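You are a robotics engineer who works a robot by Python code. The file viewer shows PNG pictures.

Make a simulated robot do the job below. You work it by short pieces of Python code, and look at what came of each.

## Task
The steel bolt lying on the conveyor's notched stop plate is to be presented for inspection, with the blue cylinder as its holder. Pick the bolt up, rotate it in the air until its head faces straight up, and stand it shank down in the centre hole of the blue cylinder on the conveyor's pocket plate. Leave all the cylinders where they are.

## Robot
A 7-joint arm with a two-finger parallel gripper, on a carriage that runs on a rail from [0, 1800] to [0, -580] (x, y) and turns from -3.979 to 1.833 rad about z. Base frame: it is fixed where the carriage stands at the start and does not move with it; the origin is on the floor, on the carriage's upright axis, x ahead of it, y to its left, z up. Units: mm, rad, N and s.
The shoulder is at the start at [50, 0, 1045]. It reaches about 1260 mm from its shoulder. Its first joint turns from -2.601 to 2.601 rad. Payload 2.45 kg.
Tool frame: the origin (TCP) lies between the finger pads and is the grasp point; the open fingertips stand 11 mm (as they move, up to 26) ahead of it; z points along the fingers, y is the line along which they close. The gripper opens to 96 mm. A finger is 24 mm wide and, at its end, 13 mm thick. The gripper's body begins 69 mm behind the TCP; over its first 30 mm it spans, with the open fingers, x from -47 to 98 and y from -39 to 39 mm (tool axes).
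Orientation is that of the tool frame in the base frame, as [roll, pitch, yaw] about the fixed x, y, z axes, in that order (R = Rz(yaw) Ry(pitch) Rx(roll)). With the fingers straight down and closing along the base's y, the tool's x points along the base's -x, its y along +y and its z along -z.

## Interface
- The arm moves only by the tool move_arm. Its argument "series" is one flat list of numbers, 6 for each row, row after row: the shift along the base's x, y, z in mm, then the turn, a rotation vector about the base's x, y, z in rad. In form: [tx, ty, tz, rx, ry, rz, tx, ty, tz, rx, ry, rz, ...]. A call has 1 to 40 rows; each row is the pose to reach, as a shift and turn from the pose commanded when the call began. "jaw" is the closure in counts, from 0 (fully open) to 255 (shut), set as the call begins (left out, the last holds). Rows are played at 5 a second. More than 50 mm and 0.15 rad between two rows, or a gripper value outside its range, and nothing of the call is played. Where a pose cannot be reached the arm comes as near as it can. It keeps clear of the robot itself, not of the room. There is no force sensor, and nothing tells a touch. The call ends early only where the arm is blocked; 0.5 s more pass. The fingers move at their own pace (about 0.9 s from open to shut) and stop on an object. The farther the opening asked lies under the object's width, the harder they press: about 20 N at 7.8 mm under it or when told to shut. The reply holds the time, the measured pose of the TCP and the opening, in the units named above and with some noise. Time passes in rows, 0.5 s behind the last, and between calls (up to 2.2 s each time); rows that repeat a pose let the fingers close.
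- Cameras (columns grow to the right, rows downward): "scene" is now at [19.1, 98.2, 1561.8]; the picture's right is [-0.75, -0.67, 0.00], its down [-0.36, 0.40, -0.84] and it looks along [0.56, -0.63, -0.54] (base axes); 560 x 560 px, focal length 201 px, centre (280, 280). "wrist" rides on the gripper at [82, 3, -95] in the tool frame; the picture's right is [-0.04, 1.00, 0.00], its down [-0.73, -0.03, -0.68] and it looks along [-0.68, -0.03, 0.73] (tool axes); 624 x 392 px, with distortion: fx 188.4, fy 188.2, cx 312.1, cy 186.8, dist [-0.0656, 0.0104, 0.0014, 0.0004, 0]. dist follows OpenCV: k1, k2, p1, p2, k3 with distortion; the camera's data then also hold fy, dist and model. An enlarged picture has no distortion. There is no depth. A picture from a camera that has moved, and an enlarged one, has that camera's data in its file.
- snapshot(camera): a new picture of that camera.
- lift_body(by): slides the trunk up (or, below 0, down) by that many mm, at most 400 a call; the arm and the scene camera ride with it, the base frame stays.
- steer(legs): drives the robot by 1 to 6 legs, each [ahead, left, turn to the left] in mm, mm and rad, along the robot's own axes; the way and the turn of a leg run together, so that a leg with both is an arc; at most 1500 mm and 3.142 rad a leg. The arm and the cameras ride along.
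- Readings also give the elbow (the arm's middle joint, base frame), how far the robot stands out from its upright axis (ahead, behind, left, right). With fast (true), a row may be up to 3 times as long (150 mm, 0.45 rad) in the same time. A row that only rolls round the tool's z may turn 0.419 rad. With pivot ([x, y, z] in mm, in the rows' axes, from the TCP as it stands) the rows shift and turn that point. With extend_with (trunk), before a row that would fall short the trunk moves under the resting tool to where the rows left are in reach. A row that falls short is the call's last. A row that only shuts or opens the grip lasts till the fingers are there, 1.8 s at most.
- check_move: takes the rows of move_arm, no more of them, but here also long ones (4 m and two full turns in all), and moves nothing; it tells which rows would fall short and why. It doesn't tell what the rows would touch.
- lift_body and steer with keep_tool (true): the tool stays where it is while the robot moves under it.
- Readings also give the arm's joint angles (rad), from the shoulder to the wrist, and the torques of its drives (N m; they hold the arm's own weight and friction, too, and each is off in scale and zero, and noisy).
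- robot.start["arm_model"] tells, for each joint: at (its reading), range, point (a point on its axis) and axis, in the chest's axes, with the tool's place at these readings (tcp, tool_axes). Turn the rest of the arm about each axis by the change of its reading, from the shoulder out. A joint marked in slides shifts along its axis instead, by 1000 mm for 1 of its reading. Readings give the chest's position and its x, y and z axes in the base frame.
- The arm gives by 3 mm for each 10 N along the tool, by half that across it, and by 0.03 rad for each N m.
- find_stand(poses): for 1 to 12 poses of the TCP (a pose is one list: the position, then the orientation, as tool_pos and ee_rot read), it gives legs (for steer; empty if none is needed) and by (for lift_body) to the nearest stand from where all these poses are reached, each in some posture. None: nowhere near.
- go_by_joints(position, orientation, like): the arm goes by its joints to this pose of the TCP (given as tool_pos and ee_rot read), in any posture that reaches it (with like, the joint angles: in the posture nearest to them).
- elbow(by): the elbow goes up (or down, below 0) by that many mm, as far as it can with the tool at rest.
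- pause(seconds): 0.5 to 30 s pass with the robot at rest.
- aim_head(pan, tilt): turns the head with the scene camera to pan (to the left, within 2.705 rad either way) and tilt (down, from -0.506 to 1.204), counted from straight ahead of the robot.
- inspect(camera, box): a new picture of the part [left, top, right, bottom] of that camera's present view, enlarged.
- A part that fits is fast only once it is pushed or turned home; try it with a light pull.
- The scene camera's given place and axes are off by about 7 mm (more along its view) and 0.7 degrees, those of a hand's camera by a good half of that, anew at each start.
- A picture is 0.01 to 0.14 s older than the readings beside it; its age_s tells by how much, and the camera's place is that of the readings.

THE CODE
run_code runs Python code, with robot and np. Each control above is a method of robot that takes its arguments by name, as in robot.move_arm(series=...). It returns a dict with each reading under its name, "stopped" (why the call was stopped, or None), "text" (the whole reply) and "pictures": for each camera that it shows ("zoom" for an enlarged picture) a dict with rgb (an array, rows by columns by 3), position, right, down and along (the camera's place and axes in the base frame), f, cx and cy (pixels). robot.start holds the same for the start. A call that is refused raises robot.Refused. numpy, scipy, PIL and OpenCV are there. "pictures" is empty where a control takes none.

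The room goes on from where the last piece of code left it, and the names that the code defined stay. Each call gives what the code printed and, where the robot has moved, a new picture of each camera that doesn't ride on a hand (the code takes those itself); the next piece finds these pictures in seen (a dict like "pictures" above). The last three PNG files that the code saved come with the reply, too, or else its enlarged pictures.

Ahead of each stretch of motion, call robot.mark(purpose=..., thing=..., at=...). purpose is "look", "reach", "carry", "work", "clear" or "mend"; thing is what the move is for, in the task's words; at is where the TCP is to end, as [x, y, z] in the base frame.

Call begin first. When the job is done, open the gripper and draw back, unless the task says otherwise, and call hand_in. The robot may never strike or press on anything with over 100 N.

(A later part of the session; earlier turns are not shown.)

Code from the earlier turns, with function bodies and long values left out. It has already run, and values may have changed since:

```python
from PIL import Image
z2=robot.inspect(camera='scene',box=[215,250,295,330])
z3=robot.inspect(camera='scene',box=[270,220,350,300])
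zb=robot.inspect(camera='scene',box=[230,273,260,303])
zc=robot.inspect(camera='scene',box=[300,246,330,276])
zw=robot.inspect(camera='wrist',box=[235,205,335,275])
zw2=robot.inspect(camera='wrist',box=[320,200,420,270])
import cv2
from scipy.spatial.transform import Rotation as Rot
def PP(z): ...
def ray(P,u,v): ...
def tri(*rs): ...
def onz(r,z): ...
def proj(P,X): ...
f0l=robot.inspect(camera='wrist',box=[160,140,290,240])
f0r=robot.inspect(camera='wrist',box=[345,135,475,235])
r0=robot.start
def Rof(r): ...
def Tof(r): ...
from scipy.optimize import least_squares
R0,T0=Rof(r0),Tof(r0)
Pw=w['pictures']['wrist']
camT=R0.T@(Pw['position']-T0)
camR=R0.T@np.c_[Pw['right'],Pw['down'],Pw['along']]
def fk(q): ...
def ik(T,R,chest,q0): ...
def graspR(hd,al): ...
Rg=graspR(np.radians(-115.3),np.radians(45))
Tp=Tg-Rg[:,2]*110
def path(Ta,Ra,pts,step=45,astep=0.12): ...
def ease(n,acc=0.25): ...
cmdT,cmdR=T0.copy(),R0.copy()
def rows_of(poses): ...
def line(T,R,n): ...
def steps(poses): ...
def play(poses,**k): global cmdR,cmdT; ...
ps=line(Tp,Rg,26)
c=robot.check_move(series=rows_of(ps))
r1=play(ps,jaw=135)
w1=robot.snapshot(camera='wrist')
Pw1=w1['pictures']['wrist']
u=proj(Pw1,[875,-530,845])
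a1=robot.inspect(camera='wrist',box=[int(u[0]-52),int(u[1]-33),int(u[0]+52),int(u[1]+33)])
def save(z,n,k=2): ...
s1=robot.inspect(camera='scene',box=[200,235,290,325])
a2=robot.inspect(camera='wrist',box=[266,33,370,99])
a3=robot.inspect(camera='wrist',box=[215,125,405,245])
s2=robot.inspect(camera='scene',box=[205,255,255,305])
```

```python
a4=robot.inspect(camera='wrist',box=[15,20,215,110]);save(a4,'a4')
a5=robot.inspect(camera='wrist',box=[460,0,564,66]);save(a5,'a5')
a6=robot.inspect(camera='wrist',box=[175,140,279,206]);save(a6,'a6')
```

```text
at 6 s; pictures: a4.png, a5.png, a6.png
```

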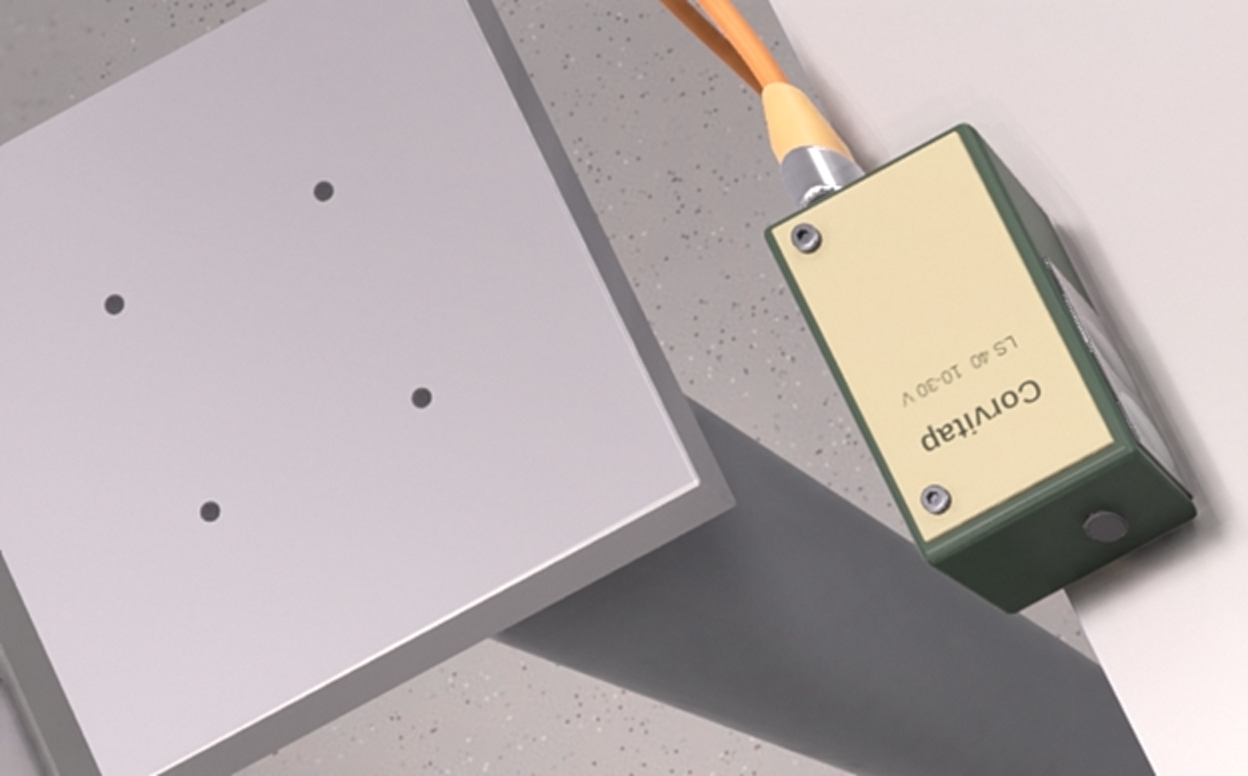

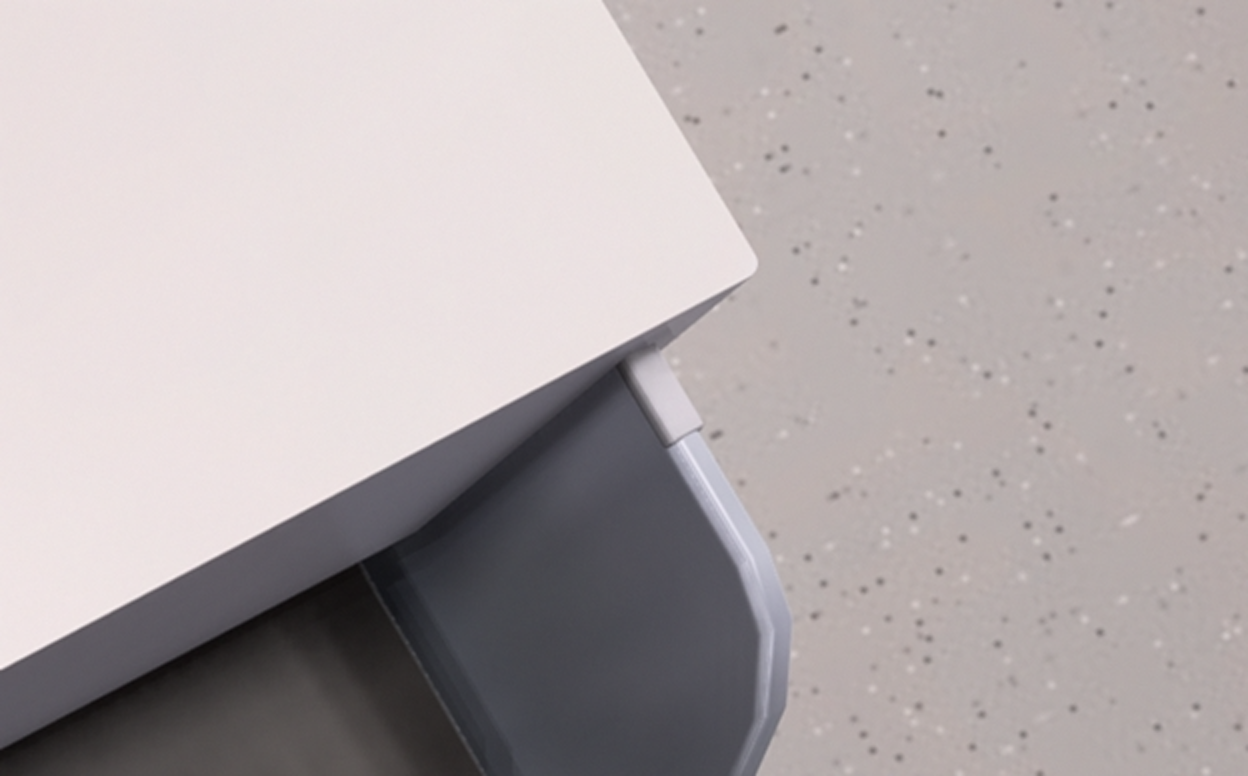

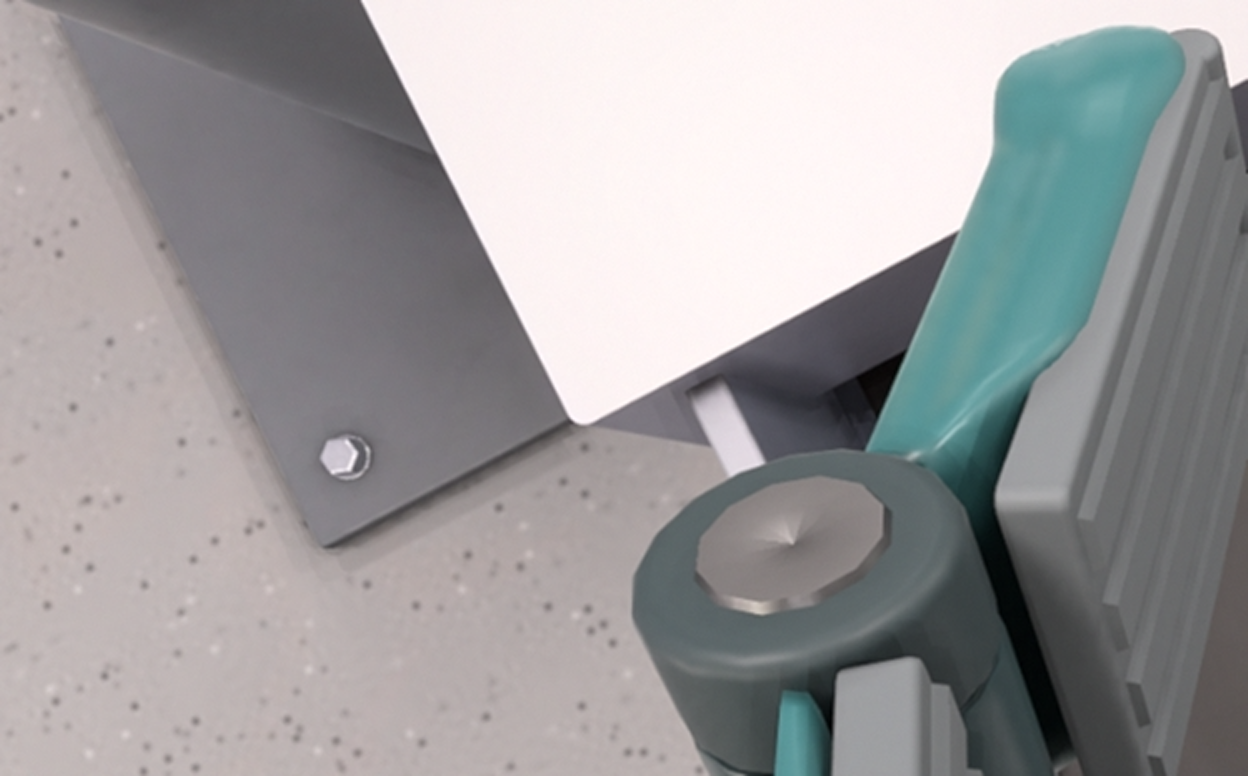

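```python
print(Rof(r1).T@(Pw1['position']-Tof(r1)), Rot.from_matrix(Rof(r1).T@np.c_[Pw1['right'],Pw1['down'],Pw1['along']]@camR.T).as_rotvec()*1000)
OB=[]  # name, cam('s'/'w'), view id, picture, uv, sigma(px)
def ob(n,cam,v,z,uv,k=1,sg=0.7): OB.append((n,cam,v,PP(z) if 'pictures' in z else z,np.array(uv,float)/k,sg))
for n,a,b in [('hole',(283,252),(326,295)),('pcorner',(329,416),(407,198)),('screw',(375,398),(347,189)),('screw2',(365,469),(351,145)),('small',(454,431),(241,129)),('white',(401,177),(182,299))]:
    ob(n,'s',0,zc,a,1,1.5);ob(n,'w',0,zw,b,1,1)
for n,z,a,b in [('tip',z3,(226,461),(184,157)),('h0',z3,(206,497),(227,132)),('lb1',z2,(476,415),(436,76)),('lb2',z2,(476,459),(414,25)),('h1',z2,(459,375),(493,138)),('h2',z2,(495,347),(426,141))]:
    ob(n,'s',0,z,a,1,1);ob(n,'w',0,zw2,b,1,1.2)
for n,z,a,zz,b in [('A',s2,(802,217),a4,(210,511)),('B',s2,(975,138),a4,(114,304)),('C',s2,(955,288),a4,(422,398)),('D',s1,(689,362),a4,(323,191)),
    ('sc1',s2,(678,406),a4,(935,498)),('sc2',s2,(830,333),a4,(805,237)),('cn',s1,(849,951),a5,(757,270)),
    ('capR',s2,(312,549),a3,(1072,360)),('capL',s2,(264,416),a3,(177,394)),('padL',s2,(421,521),a3,(414,115))]:
    ob(n,'s',0,z,a,2,1);ob(n,'w',1,zz,b,2,1)
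ob('cf','s',0,z2,(47,238),1,1.5);ob('cf','w',1,a6,(577,425),2,1)
bz=lambda u,v:(180+u/6,230+v/6)
for n,a,b in [('hRo',bz(175,280),(682,570)),('hRi',bz(250,265),(680,526)),('hLo',bz(135,210),(584,578)),('hLi',bz(215,195),(583,533)),('btip',(351,263),(603,135))]:
    ob(n,'s',0,zb,a,1,2);ob(n,'w',1,a2,b,2,2)
VIEW={0:r0,1:r1}
def campose(cam,v,P,c,dv):
    Rc=np.c_[P['right'],P['down'],P['along']];p=np.array(P['position'],float)
    if cam=='s':
        p=p+Rc@c[0:3]; Rc=Rc@Rot.from_rotvec(c[3:6]).as_matrix()
    else:
        p=p+Rc@(camR.T@c[6:9]); Rc=Rc@Rot.from_rotvec(c[9:12]).as_matrix()
    if (cam,v) in dv:
        d=dv[(cam,v)];p=p+d[:3];Rc=Rot.from_rotvec(d[3:]).as_matrix()@Rc
    return p,Rc
def BA(extra=None,verbose=True,vs_sig=None):
    names=sorted({o[0] for o in OB}); vs=sorted({(o[1],o[2]) for o in OB if (o[1],o[2])!=('s',0)})
    X0=[tri(*[ray(o[3],*o[4]) for o in OB if o[0]==n])[0] for n in names]
    def un(x):
        return x[:12],{v:x[12+6*i:18+6*i] for i,v in enumerate(vs)},dict(zip(names,x[12+6*len(vs):].reshape(-1,3)))
    def f(x):
        c,dv,X=un(x);o=[];cache={}
        for n,cam,v,P,uv,sg in OB:
            if id(P) not in cache: cache[id(P)]=campose(cam,v,P,c,dv)
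            p,Rc=cache[id(P)];d=Rc.T@(X[n]-p)
            o+=list((np.array([P['cx'],P['cy']])+P['f']*d[:2]/d[2]-uv)/sg)
        o+=list(c/np.array([4,4,7,.007,.007,.007,3,3,3,.005,.005,.005]))
        for v in vs: o+=list(dv[v]/np.array((vs_sig or {}).get(v,[.4]*3+[.0015]*3)))
        if extra: o+=list(extra(X,c,dv))
        return np.array(o)
    s=least_squares(f,np.r_[np.zeros(12+6*len(vs)),np.ravel(X0)],x_scale='jac')
    c,dv,X=un(s.x);sd=un(np.sqrt(np.diag(np.linalg.inv(s.jac.T@s.jac))))
    if verbose:
        print('cost',s.cost,'scene',c[:3],np.degrees(c[3:6]),'wrist',c[6:9],np.degrees(c[9:]),'sd',sd[0][6:9])
        for v in vs: print(v,dv[v][:3],np.degrees(dv[v][3:]))
        for i,o in enumerate(OB):
            if np.abs(s.fun[2*i:2*i+2]).max()>2: print('res',o[0],o[1],o[2],s.fun[2*i:2*i+2])
    return c,dv,X,sd[2]
def ex(X,c,dv):
    t=lambda n:Rof(r1).T@(X[n]-Tof(r1))
    L,Rr=t('capL'),t('capR')
    return [(X['cn'][2]-X['cf'][2])/.5,(X['cn'][2]-X['tip'][2])/1,(X['A'][2]-X['B'][2])/.3,(X['A'][2]-X['C'][2])/.3,(X['A'][2]-X['D'][2])/.3,(X['hole'][2]-X['white'][2])/.3,
      (L[0]-Rr[0])/.3,(L[2]-Rr[2])/.3,(L[1]+Rr[1])/.7,(t('padL')[0]-11)/1.5,(t('padL')[2]-25)/2]
c,dv,X,sd=BA(ex)
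for n in X: print(n,X[n],sd[n])
for n in ('capL','capR','padL'): print(n,Rof(r1).T@(X[n]-Tof(r1)))
```

```text
[ 81.62   3.2  -95.54] [0.8  0.89 0.52]
cost 17.04184384406761 scene [ 6.37 -0.44  4.21] [0.36 0.66 0.89] wrist [-5.47  0.85  0.82] [-0.15 -0.04  0.41] sd [1.5  0.6  1.78]
('w', 0) [ 0.02 -0.03  0.02] [-0.   -0.02 -0.02]
('w', 1) [-0.03  0.05 -0.08] [ 0.    0.01 -0.02]
A [1373.6  -919.36  695.89] [6.14 5.73 4.14]
B [ 1373.86 -1014.63   695.89] [6.36 6.6  4.15]
C [1278.32 -918.93  695.9 ] [5.17 5.52 4.14]
D [ 1278.76 -1014.52   695.89] [5.3  6.5  4.14]
btip [ 846.24 -571.3   856.64] [0.97 1.43 1.65]
capL [ 961.2  -434.22  971.84] [0.79 1.3  1.55]
capR [ 896.06 -403.39  971.8 ] [0.74 1.28 1.53]
cf [1018.42 -482.46  852.18] [1.15 1.4  1.61]
cn [ 599.9  -482.55  852.34] [1.35 1.28 1.56]
h0 [ 599.57 -764.82  833.47] [2.3  1.94 2.04]
h1 [ 598.66 -582.15  845.76] [1.99 1.77 2.14]
h2 [ 599.12 -628.58  846.42] [2.05 1.8  2.08]
hLi [ 871.74 -526.35  869.12] [0.89 1.36 1.66]
hLo [ 873.92 -521.89  869.57] [0.88 1.36 1.66]
hRi [ 863.04 -522.    869.74] [0.89 1.35 1.64]
hRo [ 865.05 -517.71  870.07] [0.88 1.34 1.65]
hole [  660.37 -1027.92   935.8 ] [3.05 2.27 1.99]
lb1 [ 598.65 -603.56  789.95] [2.05 1.87 2.23]
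lb2 [ 599.04 -604.31  739.87] [2.08 1.96 2.37]
padL [ 935.97 -457.44  937.97] [0.76 1.28 1.43]
pcorner [ 597.   -968.64  901.36] [2.73 2.08 1.94]
sc1 [1023.44 -603.93  876.14] [1.48 1.95 1.93]
sc2 [1023.45 -664.01  876.49] [1.51 2.12 1.9 ]
screw [  598.2  -1009.41   892.52] [2.87 2.22 2.  ]
screw2 [  599.19 -1009.47   857.12] [2.87 2.31 2.05]
small [  598.8  -1089.16   841.68] [3.16 2.67 2.22]
tip [ 602.29 -798.15  852.54] [2.2  1.9  1.72]
white [  660.39 -1127.37   935.86] [3.34 2.69 2.01]
capL [ 12.4  -36.06 -23.51]
capR [ 12.43  36.01 -23.47]
padL [ 11.09 -23.19  22.91]
at 6 s; pictures: none, as the robot has not moved
```

```python
def grasp_from(X,s0=-6.5,h1=1.2):
    top=np.mean([X[n] for n in ('hLi','hLo','hRi','hRo')],0);zp=(X['cn'][2]+X['cf'][2])/2
    b=X['btip']-top;b[2]=0;b/=np.linalg.norm(b);hd=np.arctan2(b[1],b[0])
    hc=top-0.6*b;hc[2]=zp+8.5
    R=graspR(hd,np.radians(45));C1=hc+b*(s0+2.8);C1[2]=zp+h1
    return C1-R@np.array([-12,0,26]),R,hc,b,zp
Tg,Rg,hc,b,zp=grasp_from(X);print(Tg,hc,b,zp)
T2=Tg-Rg[:,2]*22+np.array([0,0,5])
ps=line(T2,Rg,6);print(T2,steps(ps))
robot.mark(purpose='reach',thing='steel bolt',at=[float(a) for a in Tg])
r2=play(ps,jaw=160)
w2=robot.snapshot(camera='wrist');Pw2=w2['pictures']['wrist']
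Image.fromarray(Pw2['rgb']).resize((1248,784),Image.LANCZOS).save('w2.png')
b1=robot.inspect(camera='wrist',box=[220,70,410,210]);save(b1,'b1')
s3=robot.inspect(camera='scene',box=[218,262,268,312]);save(s3,'s3')
```

```text
[ 874.27 -509.04  880.33] [ 868.68 -521.44  860.76] [-0.41 -0.91  0.  ] 852.2551041918141
[ 880.65 -494.85  900.88] (np.float64(18.744255383691982), 0.0037158475741735776)
t: 7.4
tool_pos: [881.6, -493.3, 901.0]
ee_rot: [-3.14, -0.781, -1.997]
width: 36.0
joint angles: [0.379, 1.581, 0.264, 0.239, -0.78, -1.611, -1.545]
joint torques: [-0.82, 31.64, 0.19, -1.41, -1.37, 0.18, 0.04]
elbow: [849.4, -318.4, 1055.8]
joints allow a turn about the tool's z of: [4.538, -1.396]
trunk travel left (down, up): [-550.0, 160.0]
robot x, y, heading: [-0.3, 0.5, 0.001]
stands out: [999.0, 219.0, 2010.0, 790.0]
chest position: [-0.2, 0.5, 1044.7]
chest axes: [[1.0, 0.0, 0.0], [0.0, 1.0, 0.0], [0.0, 0.0, 1.0]]
head pan, tilt: [-0.843, 0.565]
at 7 s; pictures: scene, w2.png, b1.png, s3.png
```

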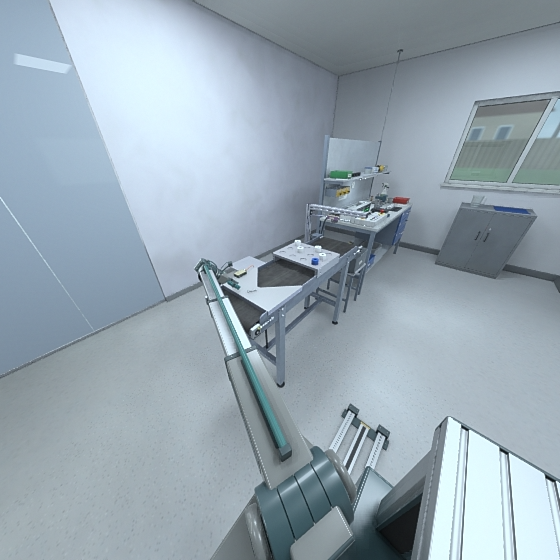

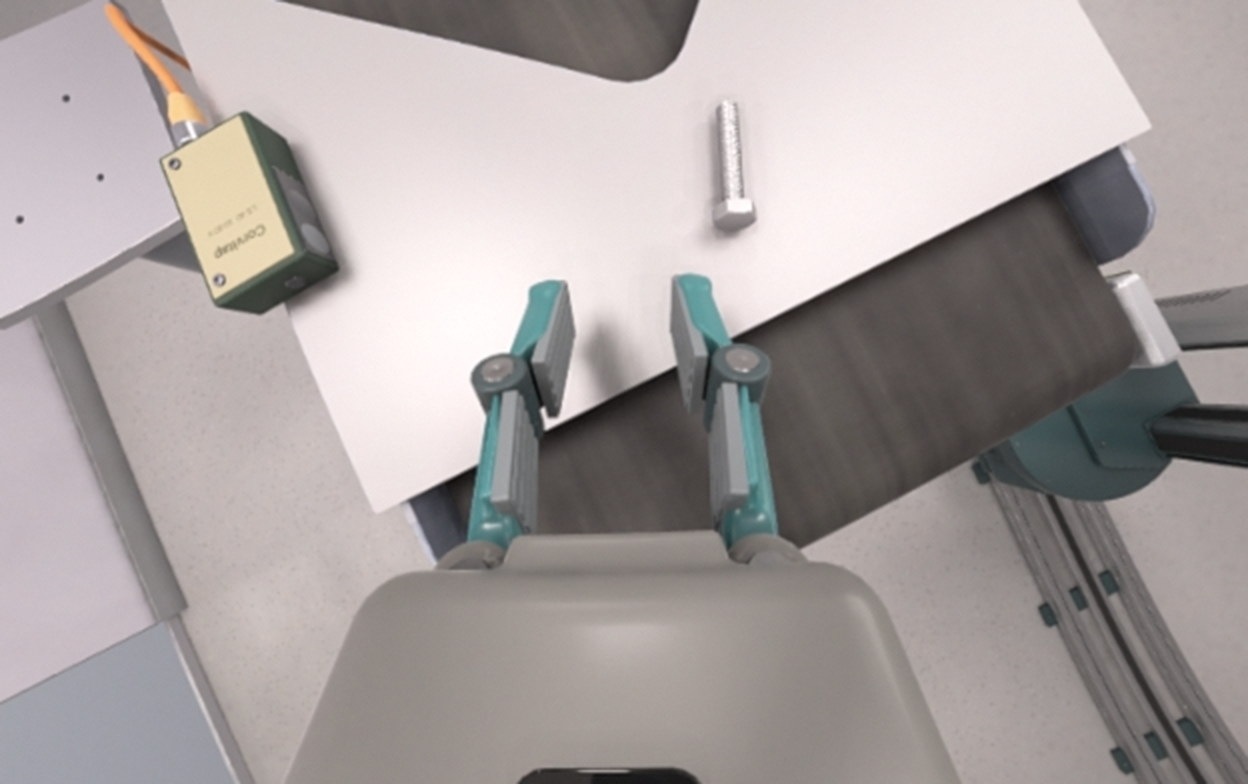

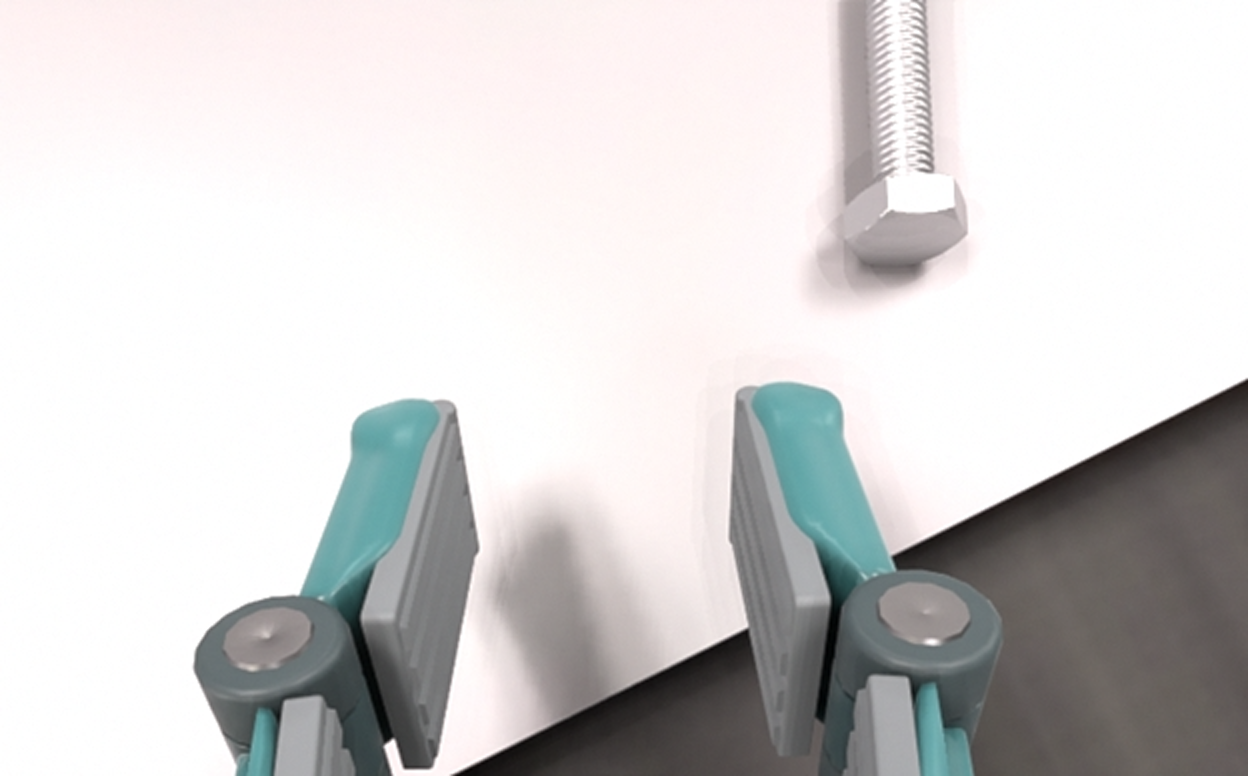

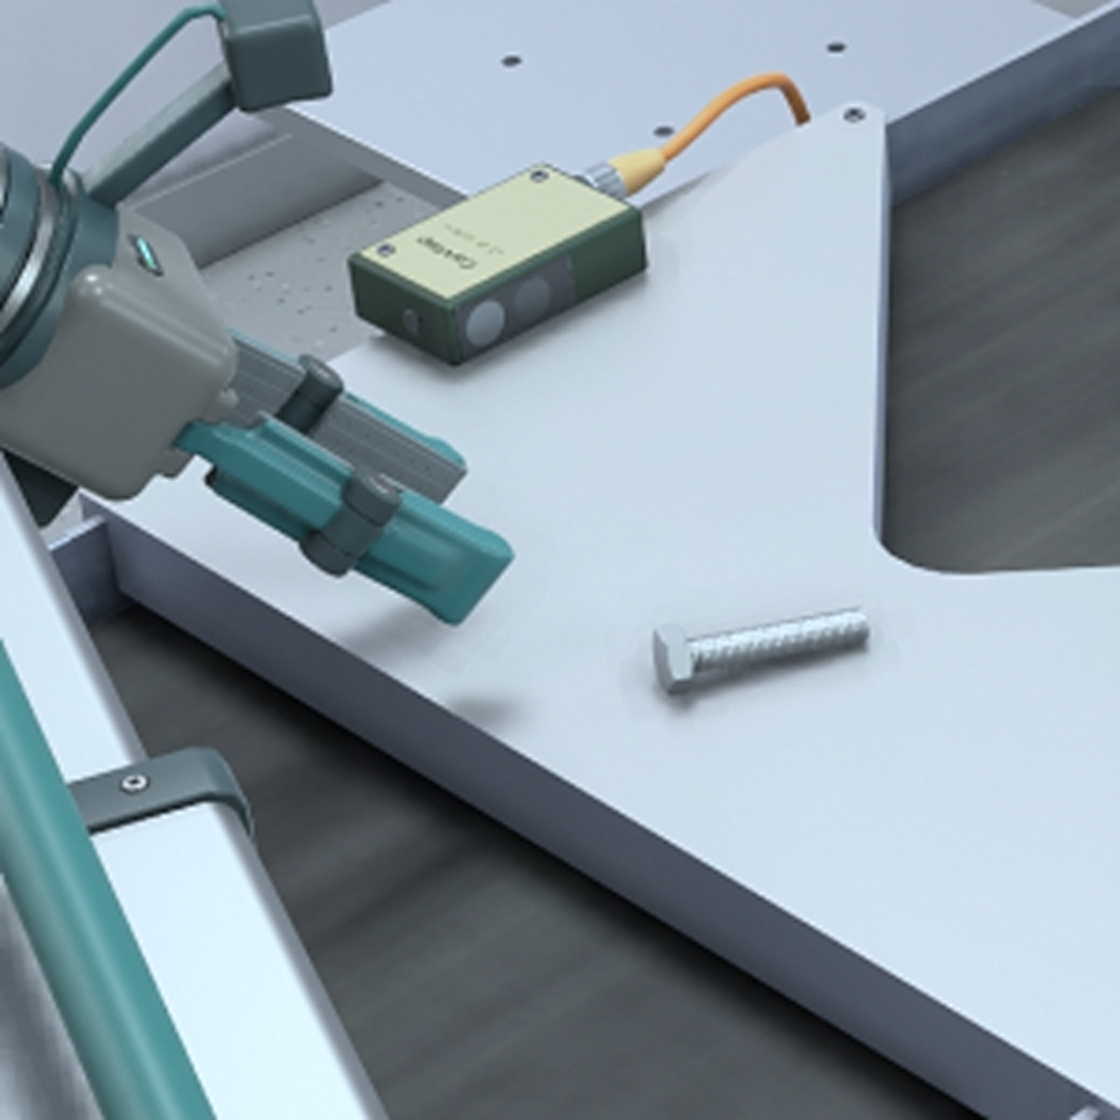

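```python
b2=robot.inspect(camera='wrist',box=[302,42,432,124]);save(b2,'b2')
s4=robot.inspect(camera='scene',box=[238,276,268,306])
Image.fromarray(PP(s4)['rgb'][220:330,160:360]).resize((1200,660),Image.BICUBIC).save('s4.png')
b3=robot.inspect(camera='wrist',box=[0,30,200,165]);save(b3,'b3')
w2b=robot.snapshot(camera='wrist')
d=np.abs(w2b['pictures']['wrist']['rgb'].astype(float)-Pw2['rgb']).mean(2);print(d[40:125,345:390].max(),d[40:125,245:290].max(),w2b.get('t'))
```

```text
11.333333333333334 11.666666666666666 None
at 7 s; pictures: b2.png, s4.png, b3.png
```

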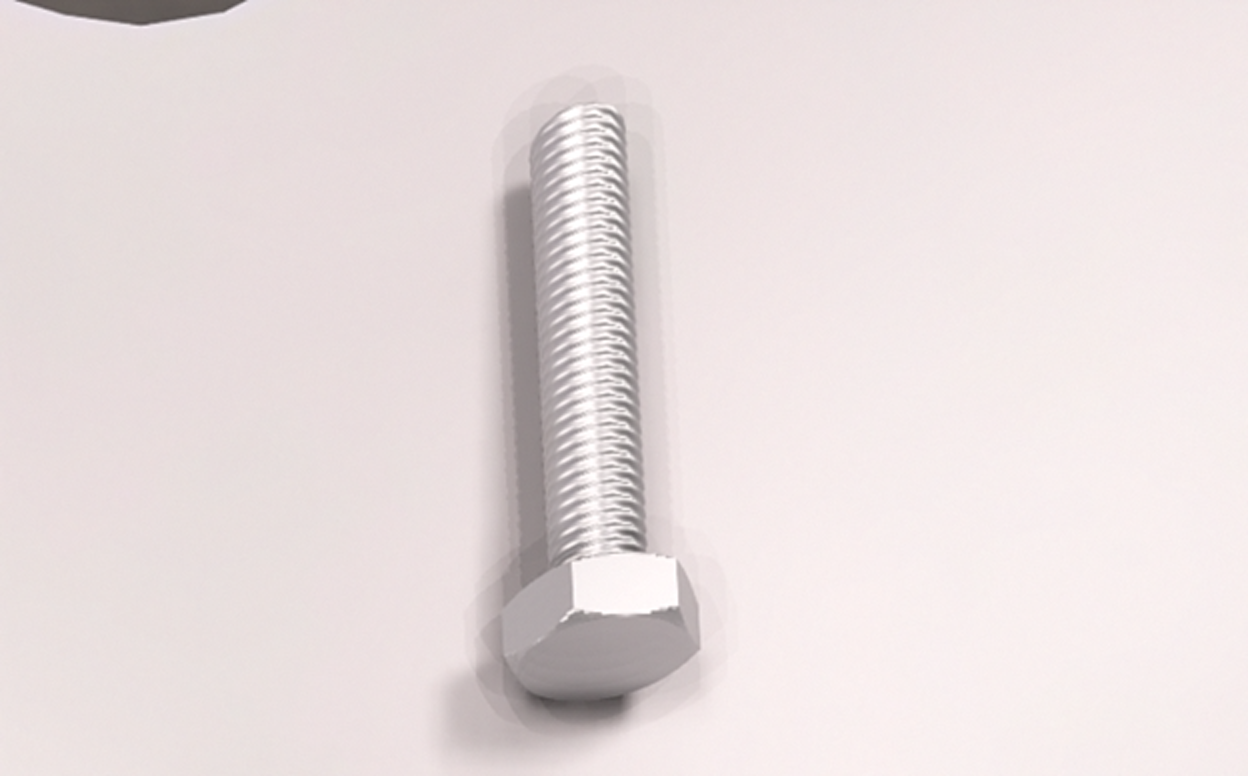

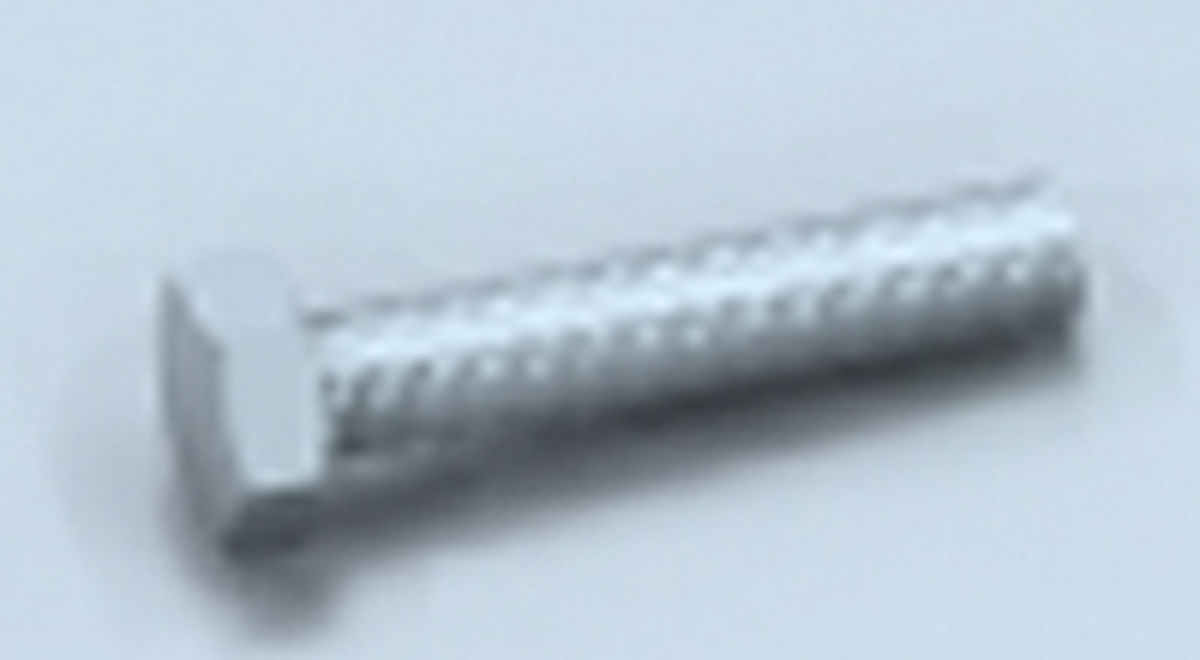

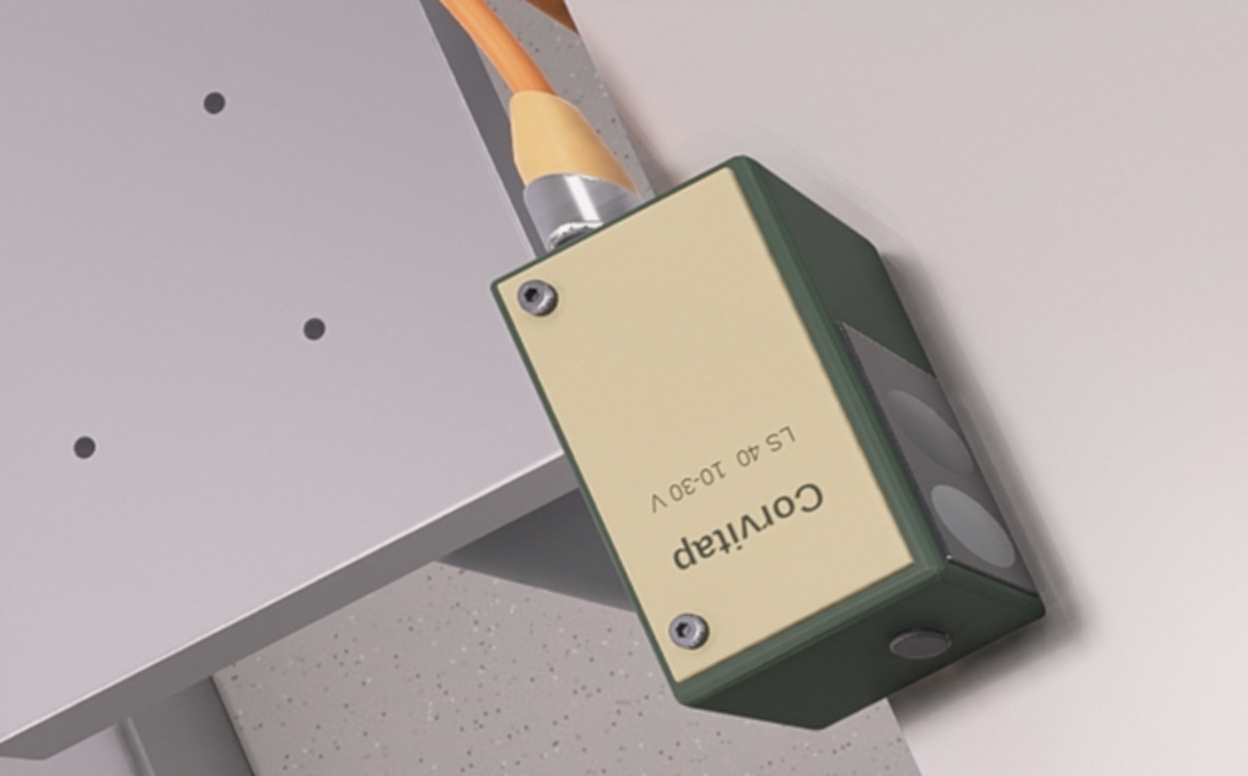

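```python
VIEW[2]=r2
for n,uv in [('A',(84,447)),('C',(314,328)),('D',(214,102)),('sc1',(687,630)),('sc2',(536,297))]: ob(n,'w',2,b3,uv,2,1)
ob('cn','w',2,Pw2,(1151,127),2,0.6);ob('cf','w',2,Pw2,(376,513),2,0.6)
for n,a,b in [('capR2',(381,484),(926,612)),('capL2',(320,369),(267,636)),('padL2',(467,469),(455,405))]:
    ob(n,'s',0,s3,a,2,1);ob(n,'w',2,b1,b,2,1)
bz=lambda u,v:(160+u/6,220+v/6)
for n,a,b in [('nRo',bz(218,340),(680,606)),('nRi',bz(305,325),(677,559)),('nLo',bz(175,270),(574,609)),('nLi',bz(262,252),(572,562)),('ntip',bz(1070,245),(577,135))]:
    ob(n,'s',0,s4,a,1,2);ob(n,'w',2,b2,b,2,2)
def ex2(X,c,dv):
    t=lambda n:Rof(r2).T@(X[n]-Tof(r2));t1=lambda n:Rof(r1).T@(X[n]-Tof(r1))
    L,Rr=t('capL2'),t('capR2')
    return list(ex(X,c,dv))+[(L[0]-Rr[0])/.3,(L[2]-Rr[2])/.3,(L[1]+Rr[1])/.7,(L[0]-t1('capL')[0])/.5,(t('padL2')[0]-t1('padL')[0])/.5]
c,dv,X,sd=BA(ex2)
for n in X:
    if n[0] in 'nch' or n in('btip','pcorner'): print(n,X[n],sd[n])
for n in ('capL','capR','padL'): print(n,Rof(r1).T@(X[n]-Tof(r1)))
for n in ('capL2','capR2','padL2'): print(n,Rof(r2).T@(X[n]-Tof(r2)))
def cray(cam,v,z,uv,k=1):
    P=dict(PP(z) if 'pictures' in z else z);p,Rc=campose(cam,v,P,c,dv)
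    P.update(position=p,right=Rc[:,0],down=Rc[:,1],along=Rc[:,2]);return ray(P,uv[0]/k,uv[1]/k)
def toolx(r,rd,x):
    o,d=rd;o=Rof(r).T@(o-Tof(r));d=Rof(r).T@d;return o+d*(x-o[0])/d[0]
xc=(Rof(r2).T@(X['capL2']-Tof(r2)))[0]
print('open caps',toolx(r0,cray('w',0,f0l,(287,528),2),xc),toolx(r0,cray('w',0,f0r,(870,495),2),xc))
print('open pad tips',toolx(r0,cray('w',0,f0l,(722,120),2),11),toolx(r0,cray('w',0,f0l,(800,335),2),-11))
print('pad tips now',toolx(r2,cray('w',2,b1,(455,405),2),11),toolx(r2,cray('w',2,b1,(479,550),2),-11),toolx(r2,cray('w',2,b1,(738,390),2),11),toolx(r2,cray('w',2,b1,(729,540),2),-11))
```

```text
cost 315.32581590118895 scene [ 8.14  4.11 -1.81] [0.64 0.65 0.99] wrist [-2.59  1.08 -1.04] [-0.34 -0.36  0.2 ] sd [1.36 0.45 1.67]
('w', 0) [-0.08 -0.18 -0.24] [-0.01  0.14 -0.13]
('w', 1) [-0.36 -0.83 -2.23] [ 0.2  -0.58  0.05]
('w', 2) [0.28 1.17 2.33] [-0.03  0.56  0.02]
res tip s 0 [-0.76  2.31]
res A w 1 [2.69 0.88]
res sc1 s 0 [-2.22 -0.18]
res sc1 w 1 [-2.35 -1.22]
res sc2 w 1 [-3.66 -3.43]
res cn s 0 [-2.5   1.44]
res cn w 1 [-3.14  2.2 ]
res cf s 0 [-2.44  1.42]
res cf w 1 [3.02 0.57]
res A w 2 [-2.3  -1.93]
res sc1 w 2 [ 2.2  -0.09]
res sc2 w 2 [3.32 2.84]
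res cn w 2 [ 7.83 -7.15]
res cf w 2 [-8.3 -2.9]
btip [ 849.31 -573.44  854.9 ] [0.85 1.38 1.62]
capL [ 961.75 -435.03  973.9 ] [0.71 1.26 1.51]
capL2 [ 913.   -501.72  927.72] [0.68 1.24 1.48]
capR [ 896.97 -404.56  973.52] [0.68 1.24 1.5 ]
capR2 [ 852.77 -474.65  927.99] [0.66 1.22 1.48]
cf [1024.11 -484.38  847.66] [0.96 1.32 1.54]
cn [ 603.65 -484.74  847.71] [1.19 1.2  1.5 ]
h0 [ 600.01 -768.82  832.34] [2.14 1.73 1.96]
h1 [ 599.57 -585.32  843.61] [1.86 1.6  2.04]
h2 [ 599.87 -631.95  844.58] [1.91 1.62 2.  ]
hLi [ 874.52 -527.98  868.23] [0.78 1.32 1.64]
hLo [ 876.67 -523.48  868.74] [0.78 1.31 1.64]
hRi [ 865.78 -523.61  868.8 ] [0.78 1.3  1.62]
hRo [ 867.77 -519.29  869.19] [0.78 1.29 1.63]
hole [  659.89 -1032.43   937.23] [2.79 2.04 1.81]
nLi [ 811.36 -534.07  872.34] [0.81 1.25 1.6 ]
nLo [ 813.56 -529.51  872.82] [0.8  1.24 1.6 ]
nRi [ 802.43 -529.56  872.99] [0.82 1.24 1.59]
nRo [ 804.65 -524.97  873.65] [0.81 1.23 1.59]
ntip [ 785.42 -578.44  861.51] [0.88 1.3  1.58]
pcorner [ 596.57 -973.05  901.94] [2.51 1.85 1.81]
capL [ 14.21 -36.9  -24.63]
capR [ 14.12  34.69 -24.22]
padL [ 12.59 -24.7   21.54]
capL2 [ 15.03 -32.11 -22.67]
capR2 [ 15.41  33.93 -22.78]
padL2 [ 13.75 -18.31  24.91]
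open caps [ 15.03 -62.91 -38.69] [ 15.03  61.64 -37.88]
open pad tips [ 11.   -52.32  13.13] [-11.   -50.16   7.93]
pad tips now [ 11.   -19.15  30.22] [-11.   -18.08  25.2 ] [11.   21.11 31.42] [-11.    20.22  25.54]
at 7 s; pictures: none, as the robot has not moved
```

```python
for nm,z,r in [('Pw1',Pw1,r1),('a2',a2,r1),('a4',a4,r1),('a5',a5,r1),('a6',a6,r1),('Pw2',Pw2,r2),('b1',b1,r2),('b2',b2,r2),('b3',b3,r2),('w2b',w2b,r2)]:
    P=PP(z) if 'pictures' in z else z
    print(nm,P['position'],np.array(P['along'])*100,np.array(P['right'])*100,P['f'],P['cx'],P['cy'],P['age_s'])
for n in ('A','C','D','sc1','sc2','cn','cf'):
    rs=[ray(o[3],*o[4]) for o in OB if o[0]==n and o[1]=='w'];print(n,tri(*rs))
# consistency of full picture and enlarged picture
for P,z,uv in [(Pw1,a5,(757,270)),(Pw1,a6,(577,425)),(Pw1,a4,(935,498)),(Pw2,b3,(687,630)),(Pw2,b3,(84,447))]:
    o,d=ray(PP(z),uv[0]/2,uv[1]/2);print(2*proj(P,P['position']+d*100))
b4=robot.inspect(camera='wrist',box=[510,30,614,96]);save(b4,'b4')
b5=robot.inspect(camera='wrist',box=[150,215,254,281]);save(b5,'b5')
```

```text
Pw1 [ 926.4 -415.9 1071.7] [  1.04  -4.33 -99.9 ] [-89.08  45.35  -2.89] 188.4 312.1 186.8 0.022
a2 [ 926.4 -415.9 1071.7] [  1.04  -4.33 -99.9 ] [-89.08  45.35  -2.89] 1003.1 278.9 864.1 0.022
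a4 [ 926.4 -415.9 1071.7] [  1.04  -4.33 -99.9 ] [-89.08  45.35  -2.89] 505.8 892.4 550.9 0.022
a5 [ 926.4 -415.9 1071.7] [  1.04  -4.33 -99.9 ] [-89.08  45.35  -2.89] 911.2 -749.5 1014.5 0.022
a6 [ 926.4 -415.9 1071.7] [  1.04  -4.33 -99.9 ] [-89.08  45.35  -2.89] 1066.6 809.8 276.6 0.022
Pw2 [ 881.2 -485.1 1026.8] [  1.16  -4.14 -99.91] [-89.86  43.79  -2.87] 188.4 312.1 186.8 0.017
b1 [ 881.2 -485.1 1026.8] [  1.16  -4.14 -99.91] [-89.86  43.79  -2.87] 501.3 303.9 325.5 0.017
b2 [ 881.2 -485.1 1026.8] [  1.16  -4.14 -99.91] [-89.86  43.79  -2.87] 799.4 63.0 657.4 0.017
b3 [ 881.2 -485.1 1026.8] [  1.16  -4.14 -99.91] [-89.86  43.79  -2.87] 478.3 900.5 445.3 0.017
w2b [ 881.2 -485.1 1026.8] [  1.16  -4.14 -99.91] [-89.86  43.79  -2.87] 188.4 312.1 186.8 0.017
A (array([1368.11, -911.26,  707.17]), [0.07381168396017503, 0.07381168396016058])
C (array([1276.84, -915.  ,  704.92]), [0.16760372562910855, 0.16760372562909318])
D (array([ 1278.49, -1010.34,   704.59]), [0.0919400447691688, 0.09194004476921816])
sc1 (array([1023.17, -605.55,  882.14]), [0.09302735893535401, 0.09302735893527964])
sc2 (array([1024.13, -666.57,  881.8 ]), [0.00987021558452451, 0.009870215584736455])
cn (array([ 602.28, -488.18,  860.08]), [0.4615640795988742, 0.4615640795987115])
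cf (array([1017.17, -484.85,  857.55]), [0.5272423951765103, 0.5272423951764909])
[1044.32   47.99]
[442.98 351.48]
[326.89 163.05]
[218.17 279.44]
[ 19.53 219.24]
at 7 s; pictures: b4.png, b5.png
```

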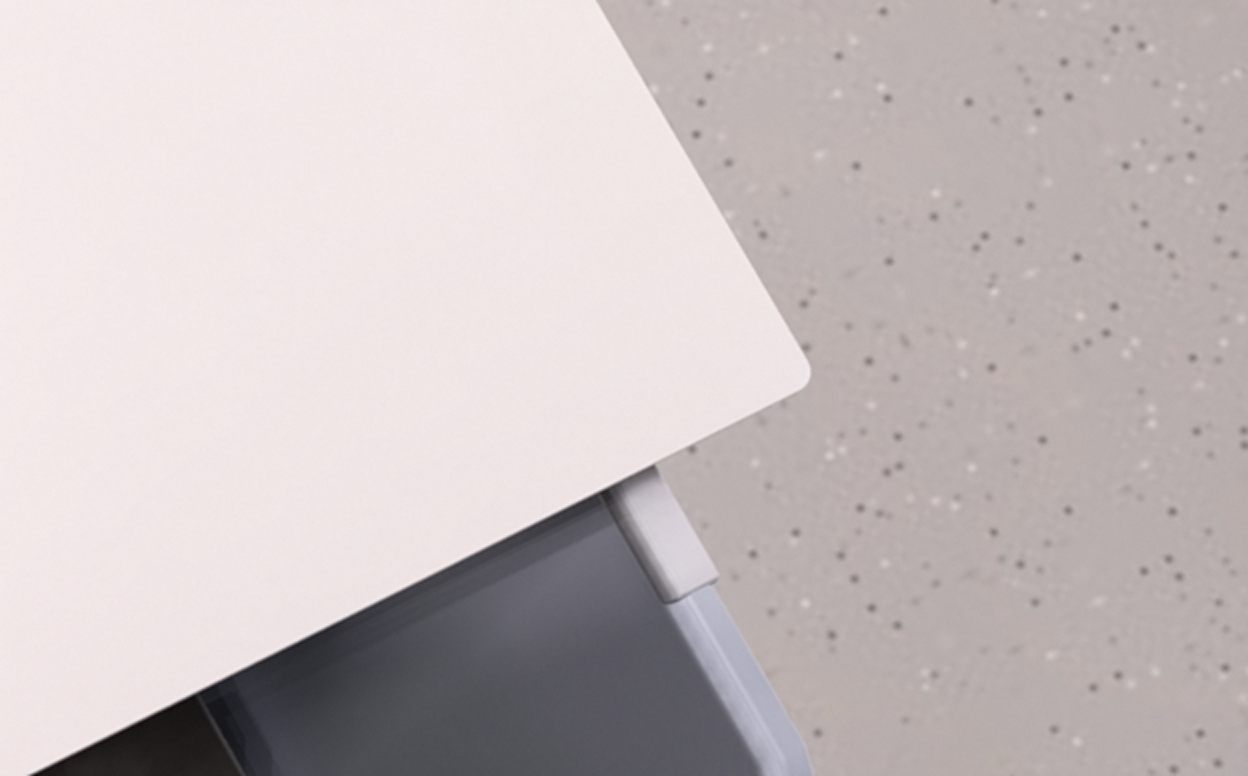

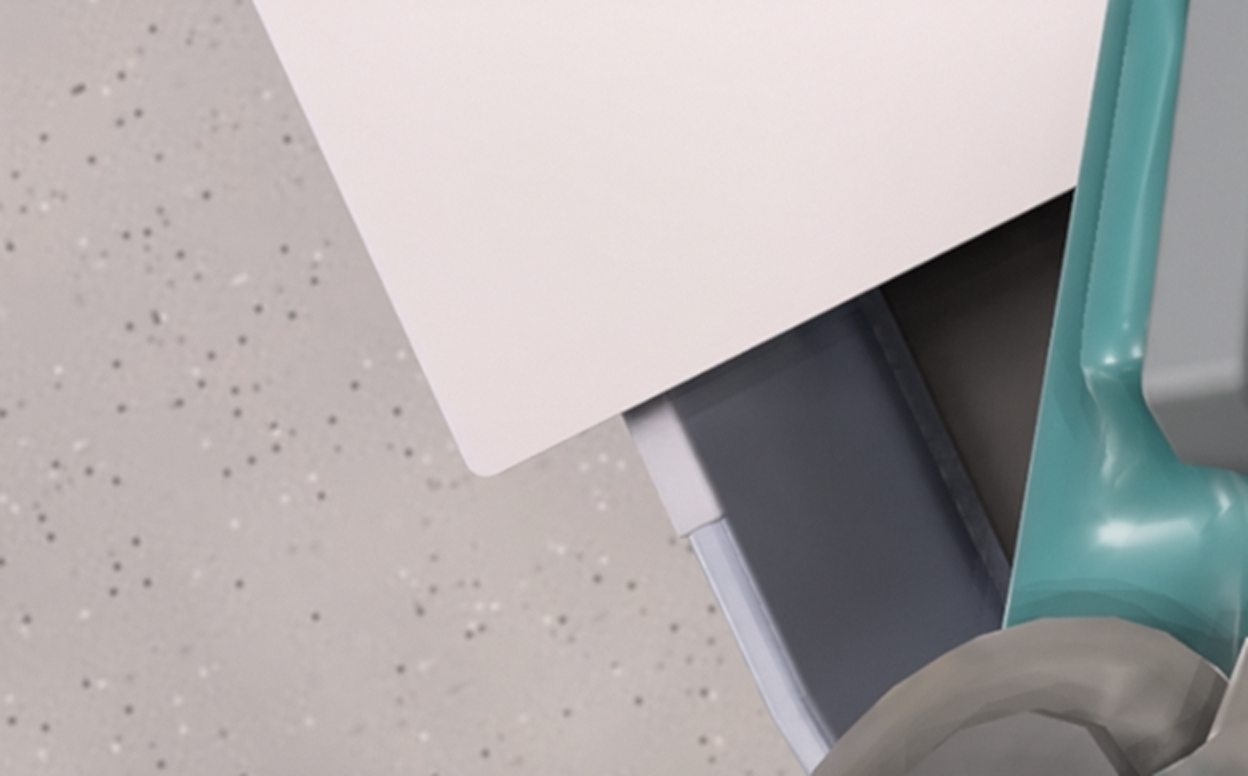

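```python
OB[:]=[o for o in OB if 'dist' not in o[3]]
ob('cn','w',2,b4,(810,378),2,1);ob('cf','w',2,b5,(480,476),2,1)
c,dv,X,sd=BA(ex2)
for n in X:
    if n[0] in 'nch' or n in('btip','pcorner'): print(n,X[n],sd[n])
for n in ('capL','capR','padL'): print(n,Rof(r1).T@(X[n]-Tof(r1)))
for n in ('capL2','capR2','padL2'): print(n,Rof(r2).T@(X[n]-Tof(r2)))
xc=(Rof(r2).T@(X['capL2']-Tof(r2)))[0]
print('open caps',toolx(r0,cray('w',0,f0l,(287,528),2),xc),toolx(r0,cray('w',0,f0r,(870,495),2),xc))
print('open pad tips',toolx(r0,cray('w',0,f0l,(722,120),2),11),toolx(r0,cray('w',0,f0l,(800,335),2),-11))
print('pad tips now',toolx(r2,cray('w',2,b1,(455,405),2),11),toolx(r2,cray('w',2,b1,(479,550),2),-11),toolx(r2,cray('w',2,b1,(738,390),2),11),toolx(r2,cray('w',2,b1,(729,540),2),-11))
```

```text
cost 25.529054311869068 scene [ 7.76 -2.24  5.56] [0.24 0.6  1.  ] wrist [-6.41  0.29  2.  ] [-0.08  0.11  0.54] sd [1.34 0.44 1.66]
('w', 0) [0.02 0.01 0.03] [ 0.01 -0.02 -0.  ]
('w', 1) [-0.31  0.07  0.19] [-0.02  0.01 -0.01]
('w', 2) [ 0.32 -0.04 -0.31] [ 0.01 -0.   -0.04]
btip [ 845.74 -570.96  856.39] [0.83 1.36 1.6 ]
capL [ 960.54 -434.37  971.89] [0.69 1.25 1.5 ]
capL2 [ 912.39 -501.77  924.92] [0.68 1.23 1.47]
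capR [ 896.28 -403.85  971.73] [0.67 1.23 1.49]
capR2 [ 854.94 -475.72  924.92] [0.66 1.21 1.47]
cf [1017.13 -482.49  852.18] [0.85 1.28 1.52]
cn [ 599.7  -482.13  852.32] [1.2  1.17 1.49]
h0 [ 599.07 -763.63  832.94] [2.09 1.66 1.94]
h1 [ 598.13 -581.27  845.84] [1.82 1.55 2.03]
h2 [ 598.6  -627.64  846.34] [1.87 1.56 1.98]
hLi [ 871.33 -526.15  868.89] [0.77 1.31 1.62]
hLo [ 873.5  -521.7   869.34] [0.76 1.3  1.62]
hRi [ 862.66 -521.82  869.49] [0.77 1.29 1.61]
hRo [ 864.68 -517.54  869.82] [0.76 1.29 1.61]
hole [  659.85 -1026.7    934.13] [2.72 1.92 1.8 ]
nLi [ 813.57 -533.6   868.32] [0.8  1.24 1.59]
nLo [ 815.77 -529.12  868.86] [0.79 1.23 1.59]
nRi [ 804.83 -529.17  868.88] [0.81 1.23 1.58]
nRo [ 807.06 -524.66  869.59] [0.81 1.22 1.58]
ntip [ 787.51 -577.32  857.  ] [0.87 1.29 1.58]
pcorner [ 596.51 -967.36  900.07] [2.45 1.75 1.8 ]
capL [ 12.73 -35.53 -23.26]
capR [ 12.61  35.61 -23.2 ]
padL [ 11.33 -22.76  22.89]
capL2 [ 13.28 -31.57 -20.47]
capR2 [ 13.3   31.51 -20.55]
padL2 [ 11.76 -18.4   25.86]
open caps [ 13.28 -60.29 -37.23] [ 13.28  60.15 -37.35]
open pad tips [ 11.   -48.32  10.2 ] [-11.   -47.02   6.78]
pad tips now [ 11.   -18.58  27.1 ] [-11.   -18.1   24.43] [11.   18.85 27.66] [-11.    18.15  24.31]
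at 7 s; pictures: none, as the robot has not moved
```

```python
VP={0:Pw,1:Pw1,2:Pw2}
def toolframe(v,c,dv):
    p,Rc=campose('w',v,VP[v],c,dv)
    Rt=Rc@Rot.from_rotvec(c[9:12]).as_matrix().T@camR.T
    return p-Rt@(camT+c[6:9]),Rt
def intool(v,Xp,c,dv):
    T,R=toolframe(v,c,dv);return R.T@(Xp-T)
def ex3(X,c,dv):
    t1=lambda n:intool(1,X[n],c,dv);t2=lambda n:intool(2,X[n],c,dv)
    o=[(X['cn'][2]-X['cf'][2])/.5,(X['cn'][2]-X['tip'][2])/1,(X['A'][2]-X['B'][2])/.3,(X['A'][2]-X['C'][2])/.3,(X['A'][2]-X['D'][2])/.3,(X['hole'][2]-X['white'][2])/.3]
    for L,Rr in ((t1('capL'),t1('capR')),(t2('capL2'),t2('capR2'))): o+=[(L[0]-Rr[0])/.3,(L[2]-Rr[2])/.3,(L[1]+Rr[1])/.5]
    o+=[(t1('capL')[0]-t2('capL2')[0])/.2,(t1('padL')[0]-t2('padL2')[0])/.5,(t1('padL')[0]-11)/1.5,(t2('padL2')[2]-25)/2]
    return o
c,dv,X,sd=BA(ex3)
for n in X:
    if n[0] in 'n' or n in('cn','cf','hole','pcorner'): print(n,X[n],sd[n])
for n in ('capL','capR','padL'): print(n,intool(1,X[n],c,dv))
for n in ('capL2','capR2','padL2'): print(n,intool(2,X[n],c,dv))
def toolx(v,z,uv,x,k=2):
    o,d=cray('w',v,z,uv,k);T,R=toolframe(v,c,dv);o=R.T@(o-T);d=R.T@d;return o+d*(x-o[0])/d[0]
xc=intool(2,X['capL2'],c,dv)[0]
print('open caps',toolx(0,f0l,(287,528),xc),toolx(0,f0r,(870,495),xc))
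print('open pad tips',toolx(0,f0l,(722,120),11),toolx(0,f0l,(800,335),-11))
print('pad tips now',toolx(2,b1,(455,405),11),toolx(2,b1,(479,550),-11),toolx(2,b1,(738,390),11),toolx(2,b1,(729,540),-11))
for v in (0,1,2):
    T,R=toolframe(v,c,dv);print(v,T,Tof(VIEW[v]),Rot.from_matrix(R@Rof(VIEW[v]).T).as_rotvec()*1000)
print(cmdT,Rot.from_matrix(R@cmdR.T).as_rotvec()*1000)
```

```text
cost 22.346677926503315 scene [ 7.15 -1.67  4.53] [0.31 0.59 0.93] wrist [-6.32  0.54  0.46] [-0.08  0.07  0.49] sd [1.33 0.3  1.68]
('w', 0) [ 0.02 -0.    0.05] [-0.   -0.04  0.  ]
('w', 1) [-0.23  0.2   0.23] [-0.04  0.02 -0.  ]
('w', 2) [ 0.24 -0.14 -0.29] [ 0.02 -0.01 -0.04]
cf [1017.77 -481.53  853.03] [0.93 1.34 1.52]
cn [ 599.87 -481.46  853.2 ] [1.22 1.2  1.49]
hole [  661.14 -1027.08   935.32] [2.71 1.88 1.82]
nLi [ 813.82 -532.79  869.39] [0.86 1.26 1.59]
nLo [ 816.02 -528.31  869.92] [0.85 1.26 1.6 ]
nRi [ 805.08 -528.36  869.95] [0.87 1.25 1.58]
nRo [ 807.3  -523.85  870.66] [0.86 1.25 1.58]
ntip [ 787.82 -576.54  858.11] [0.93 1.31 1.58]
pcorner [ 597.64 -967.69  901.14] [2.44 1.71 1.81]
capL [ 12.42 -35.86 -23.77]
capR [ 12.4   35.78 -23.75]
padL [ 11.05 -22.98  22.43]
capL2 [ 12.4  -31.46 -22.81]
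capR2 [ 12.39  31.54 -22.81]
padL2 [ 10.96 -18.34  23.45]
open caps [ 12.4  -61.15 -37.88] [ 12.4   61.24 -37.84]
open pad tips [ 11.   -48.33   8.91] [-11.   -46.99   5.43]
pad tips now [ 11.   -18.26  23.04] [-11.   -17.85  20.86] [11.   18.61 23.69] [-11.    17.99  20.83]
0 [  73.18 -910.01 1165.51] [  73.1 -910.  1165.4] [-0.06 -0.62  0.04]
1 [ 925.37 -425.26  946.76] [ 925.3 -425.8  946.4] [-1.86 -0.09  0.11]
2 [ 880.93 -494.48  901.31] [ 881.6 -493.3  901. ] [ 0.14 -0.09 -0.78]
[ 880.65 -494.85  900.88] [ 3.69 -2.93 -2.87]
at 7 s; pictures: none, as the robot has not moved
```

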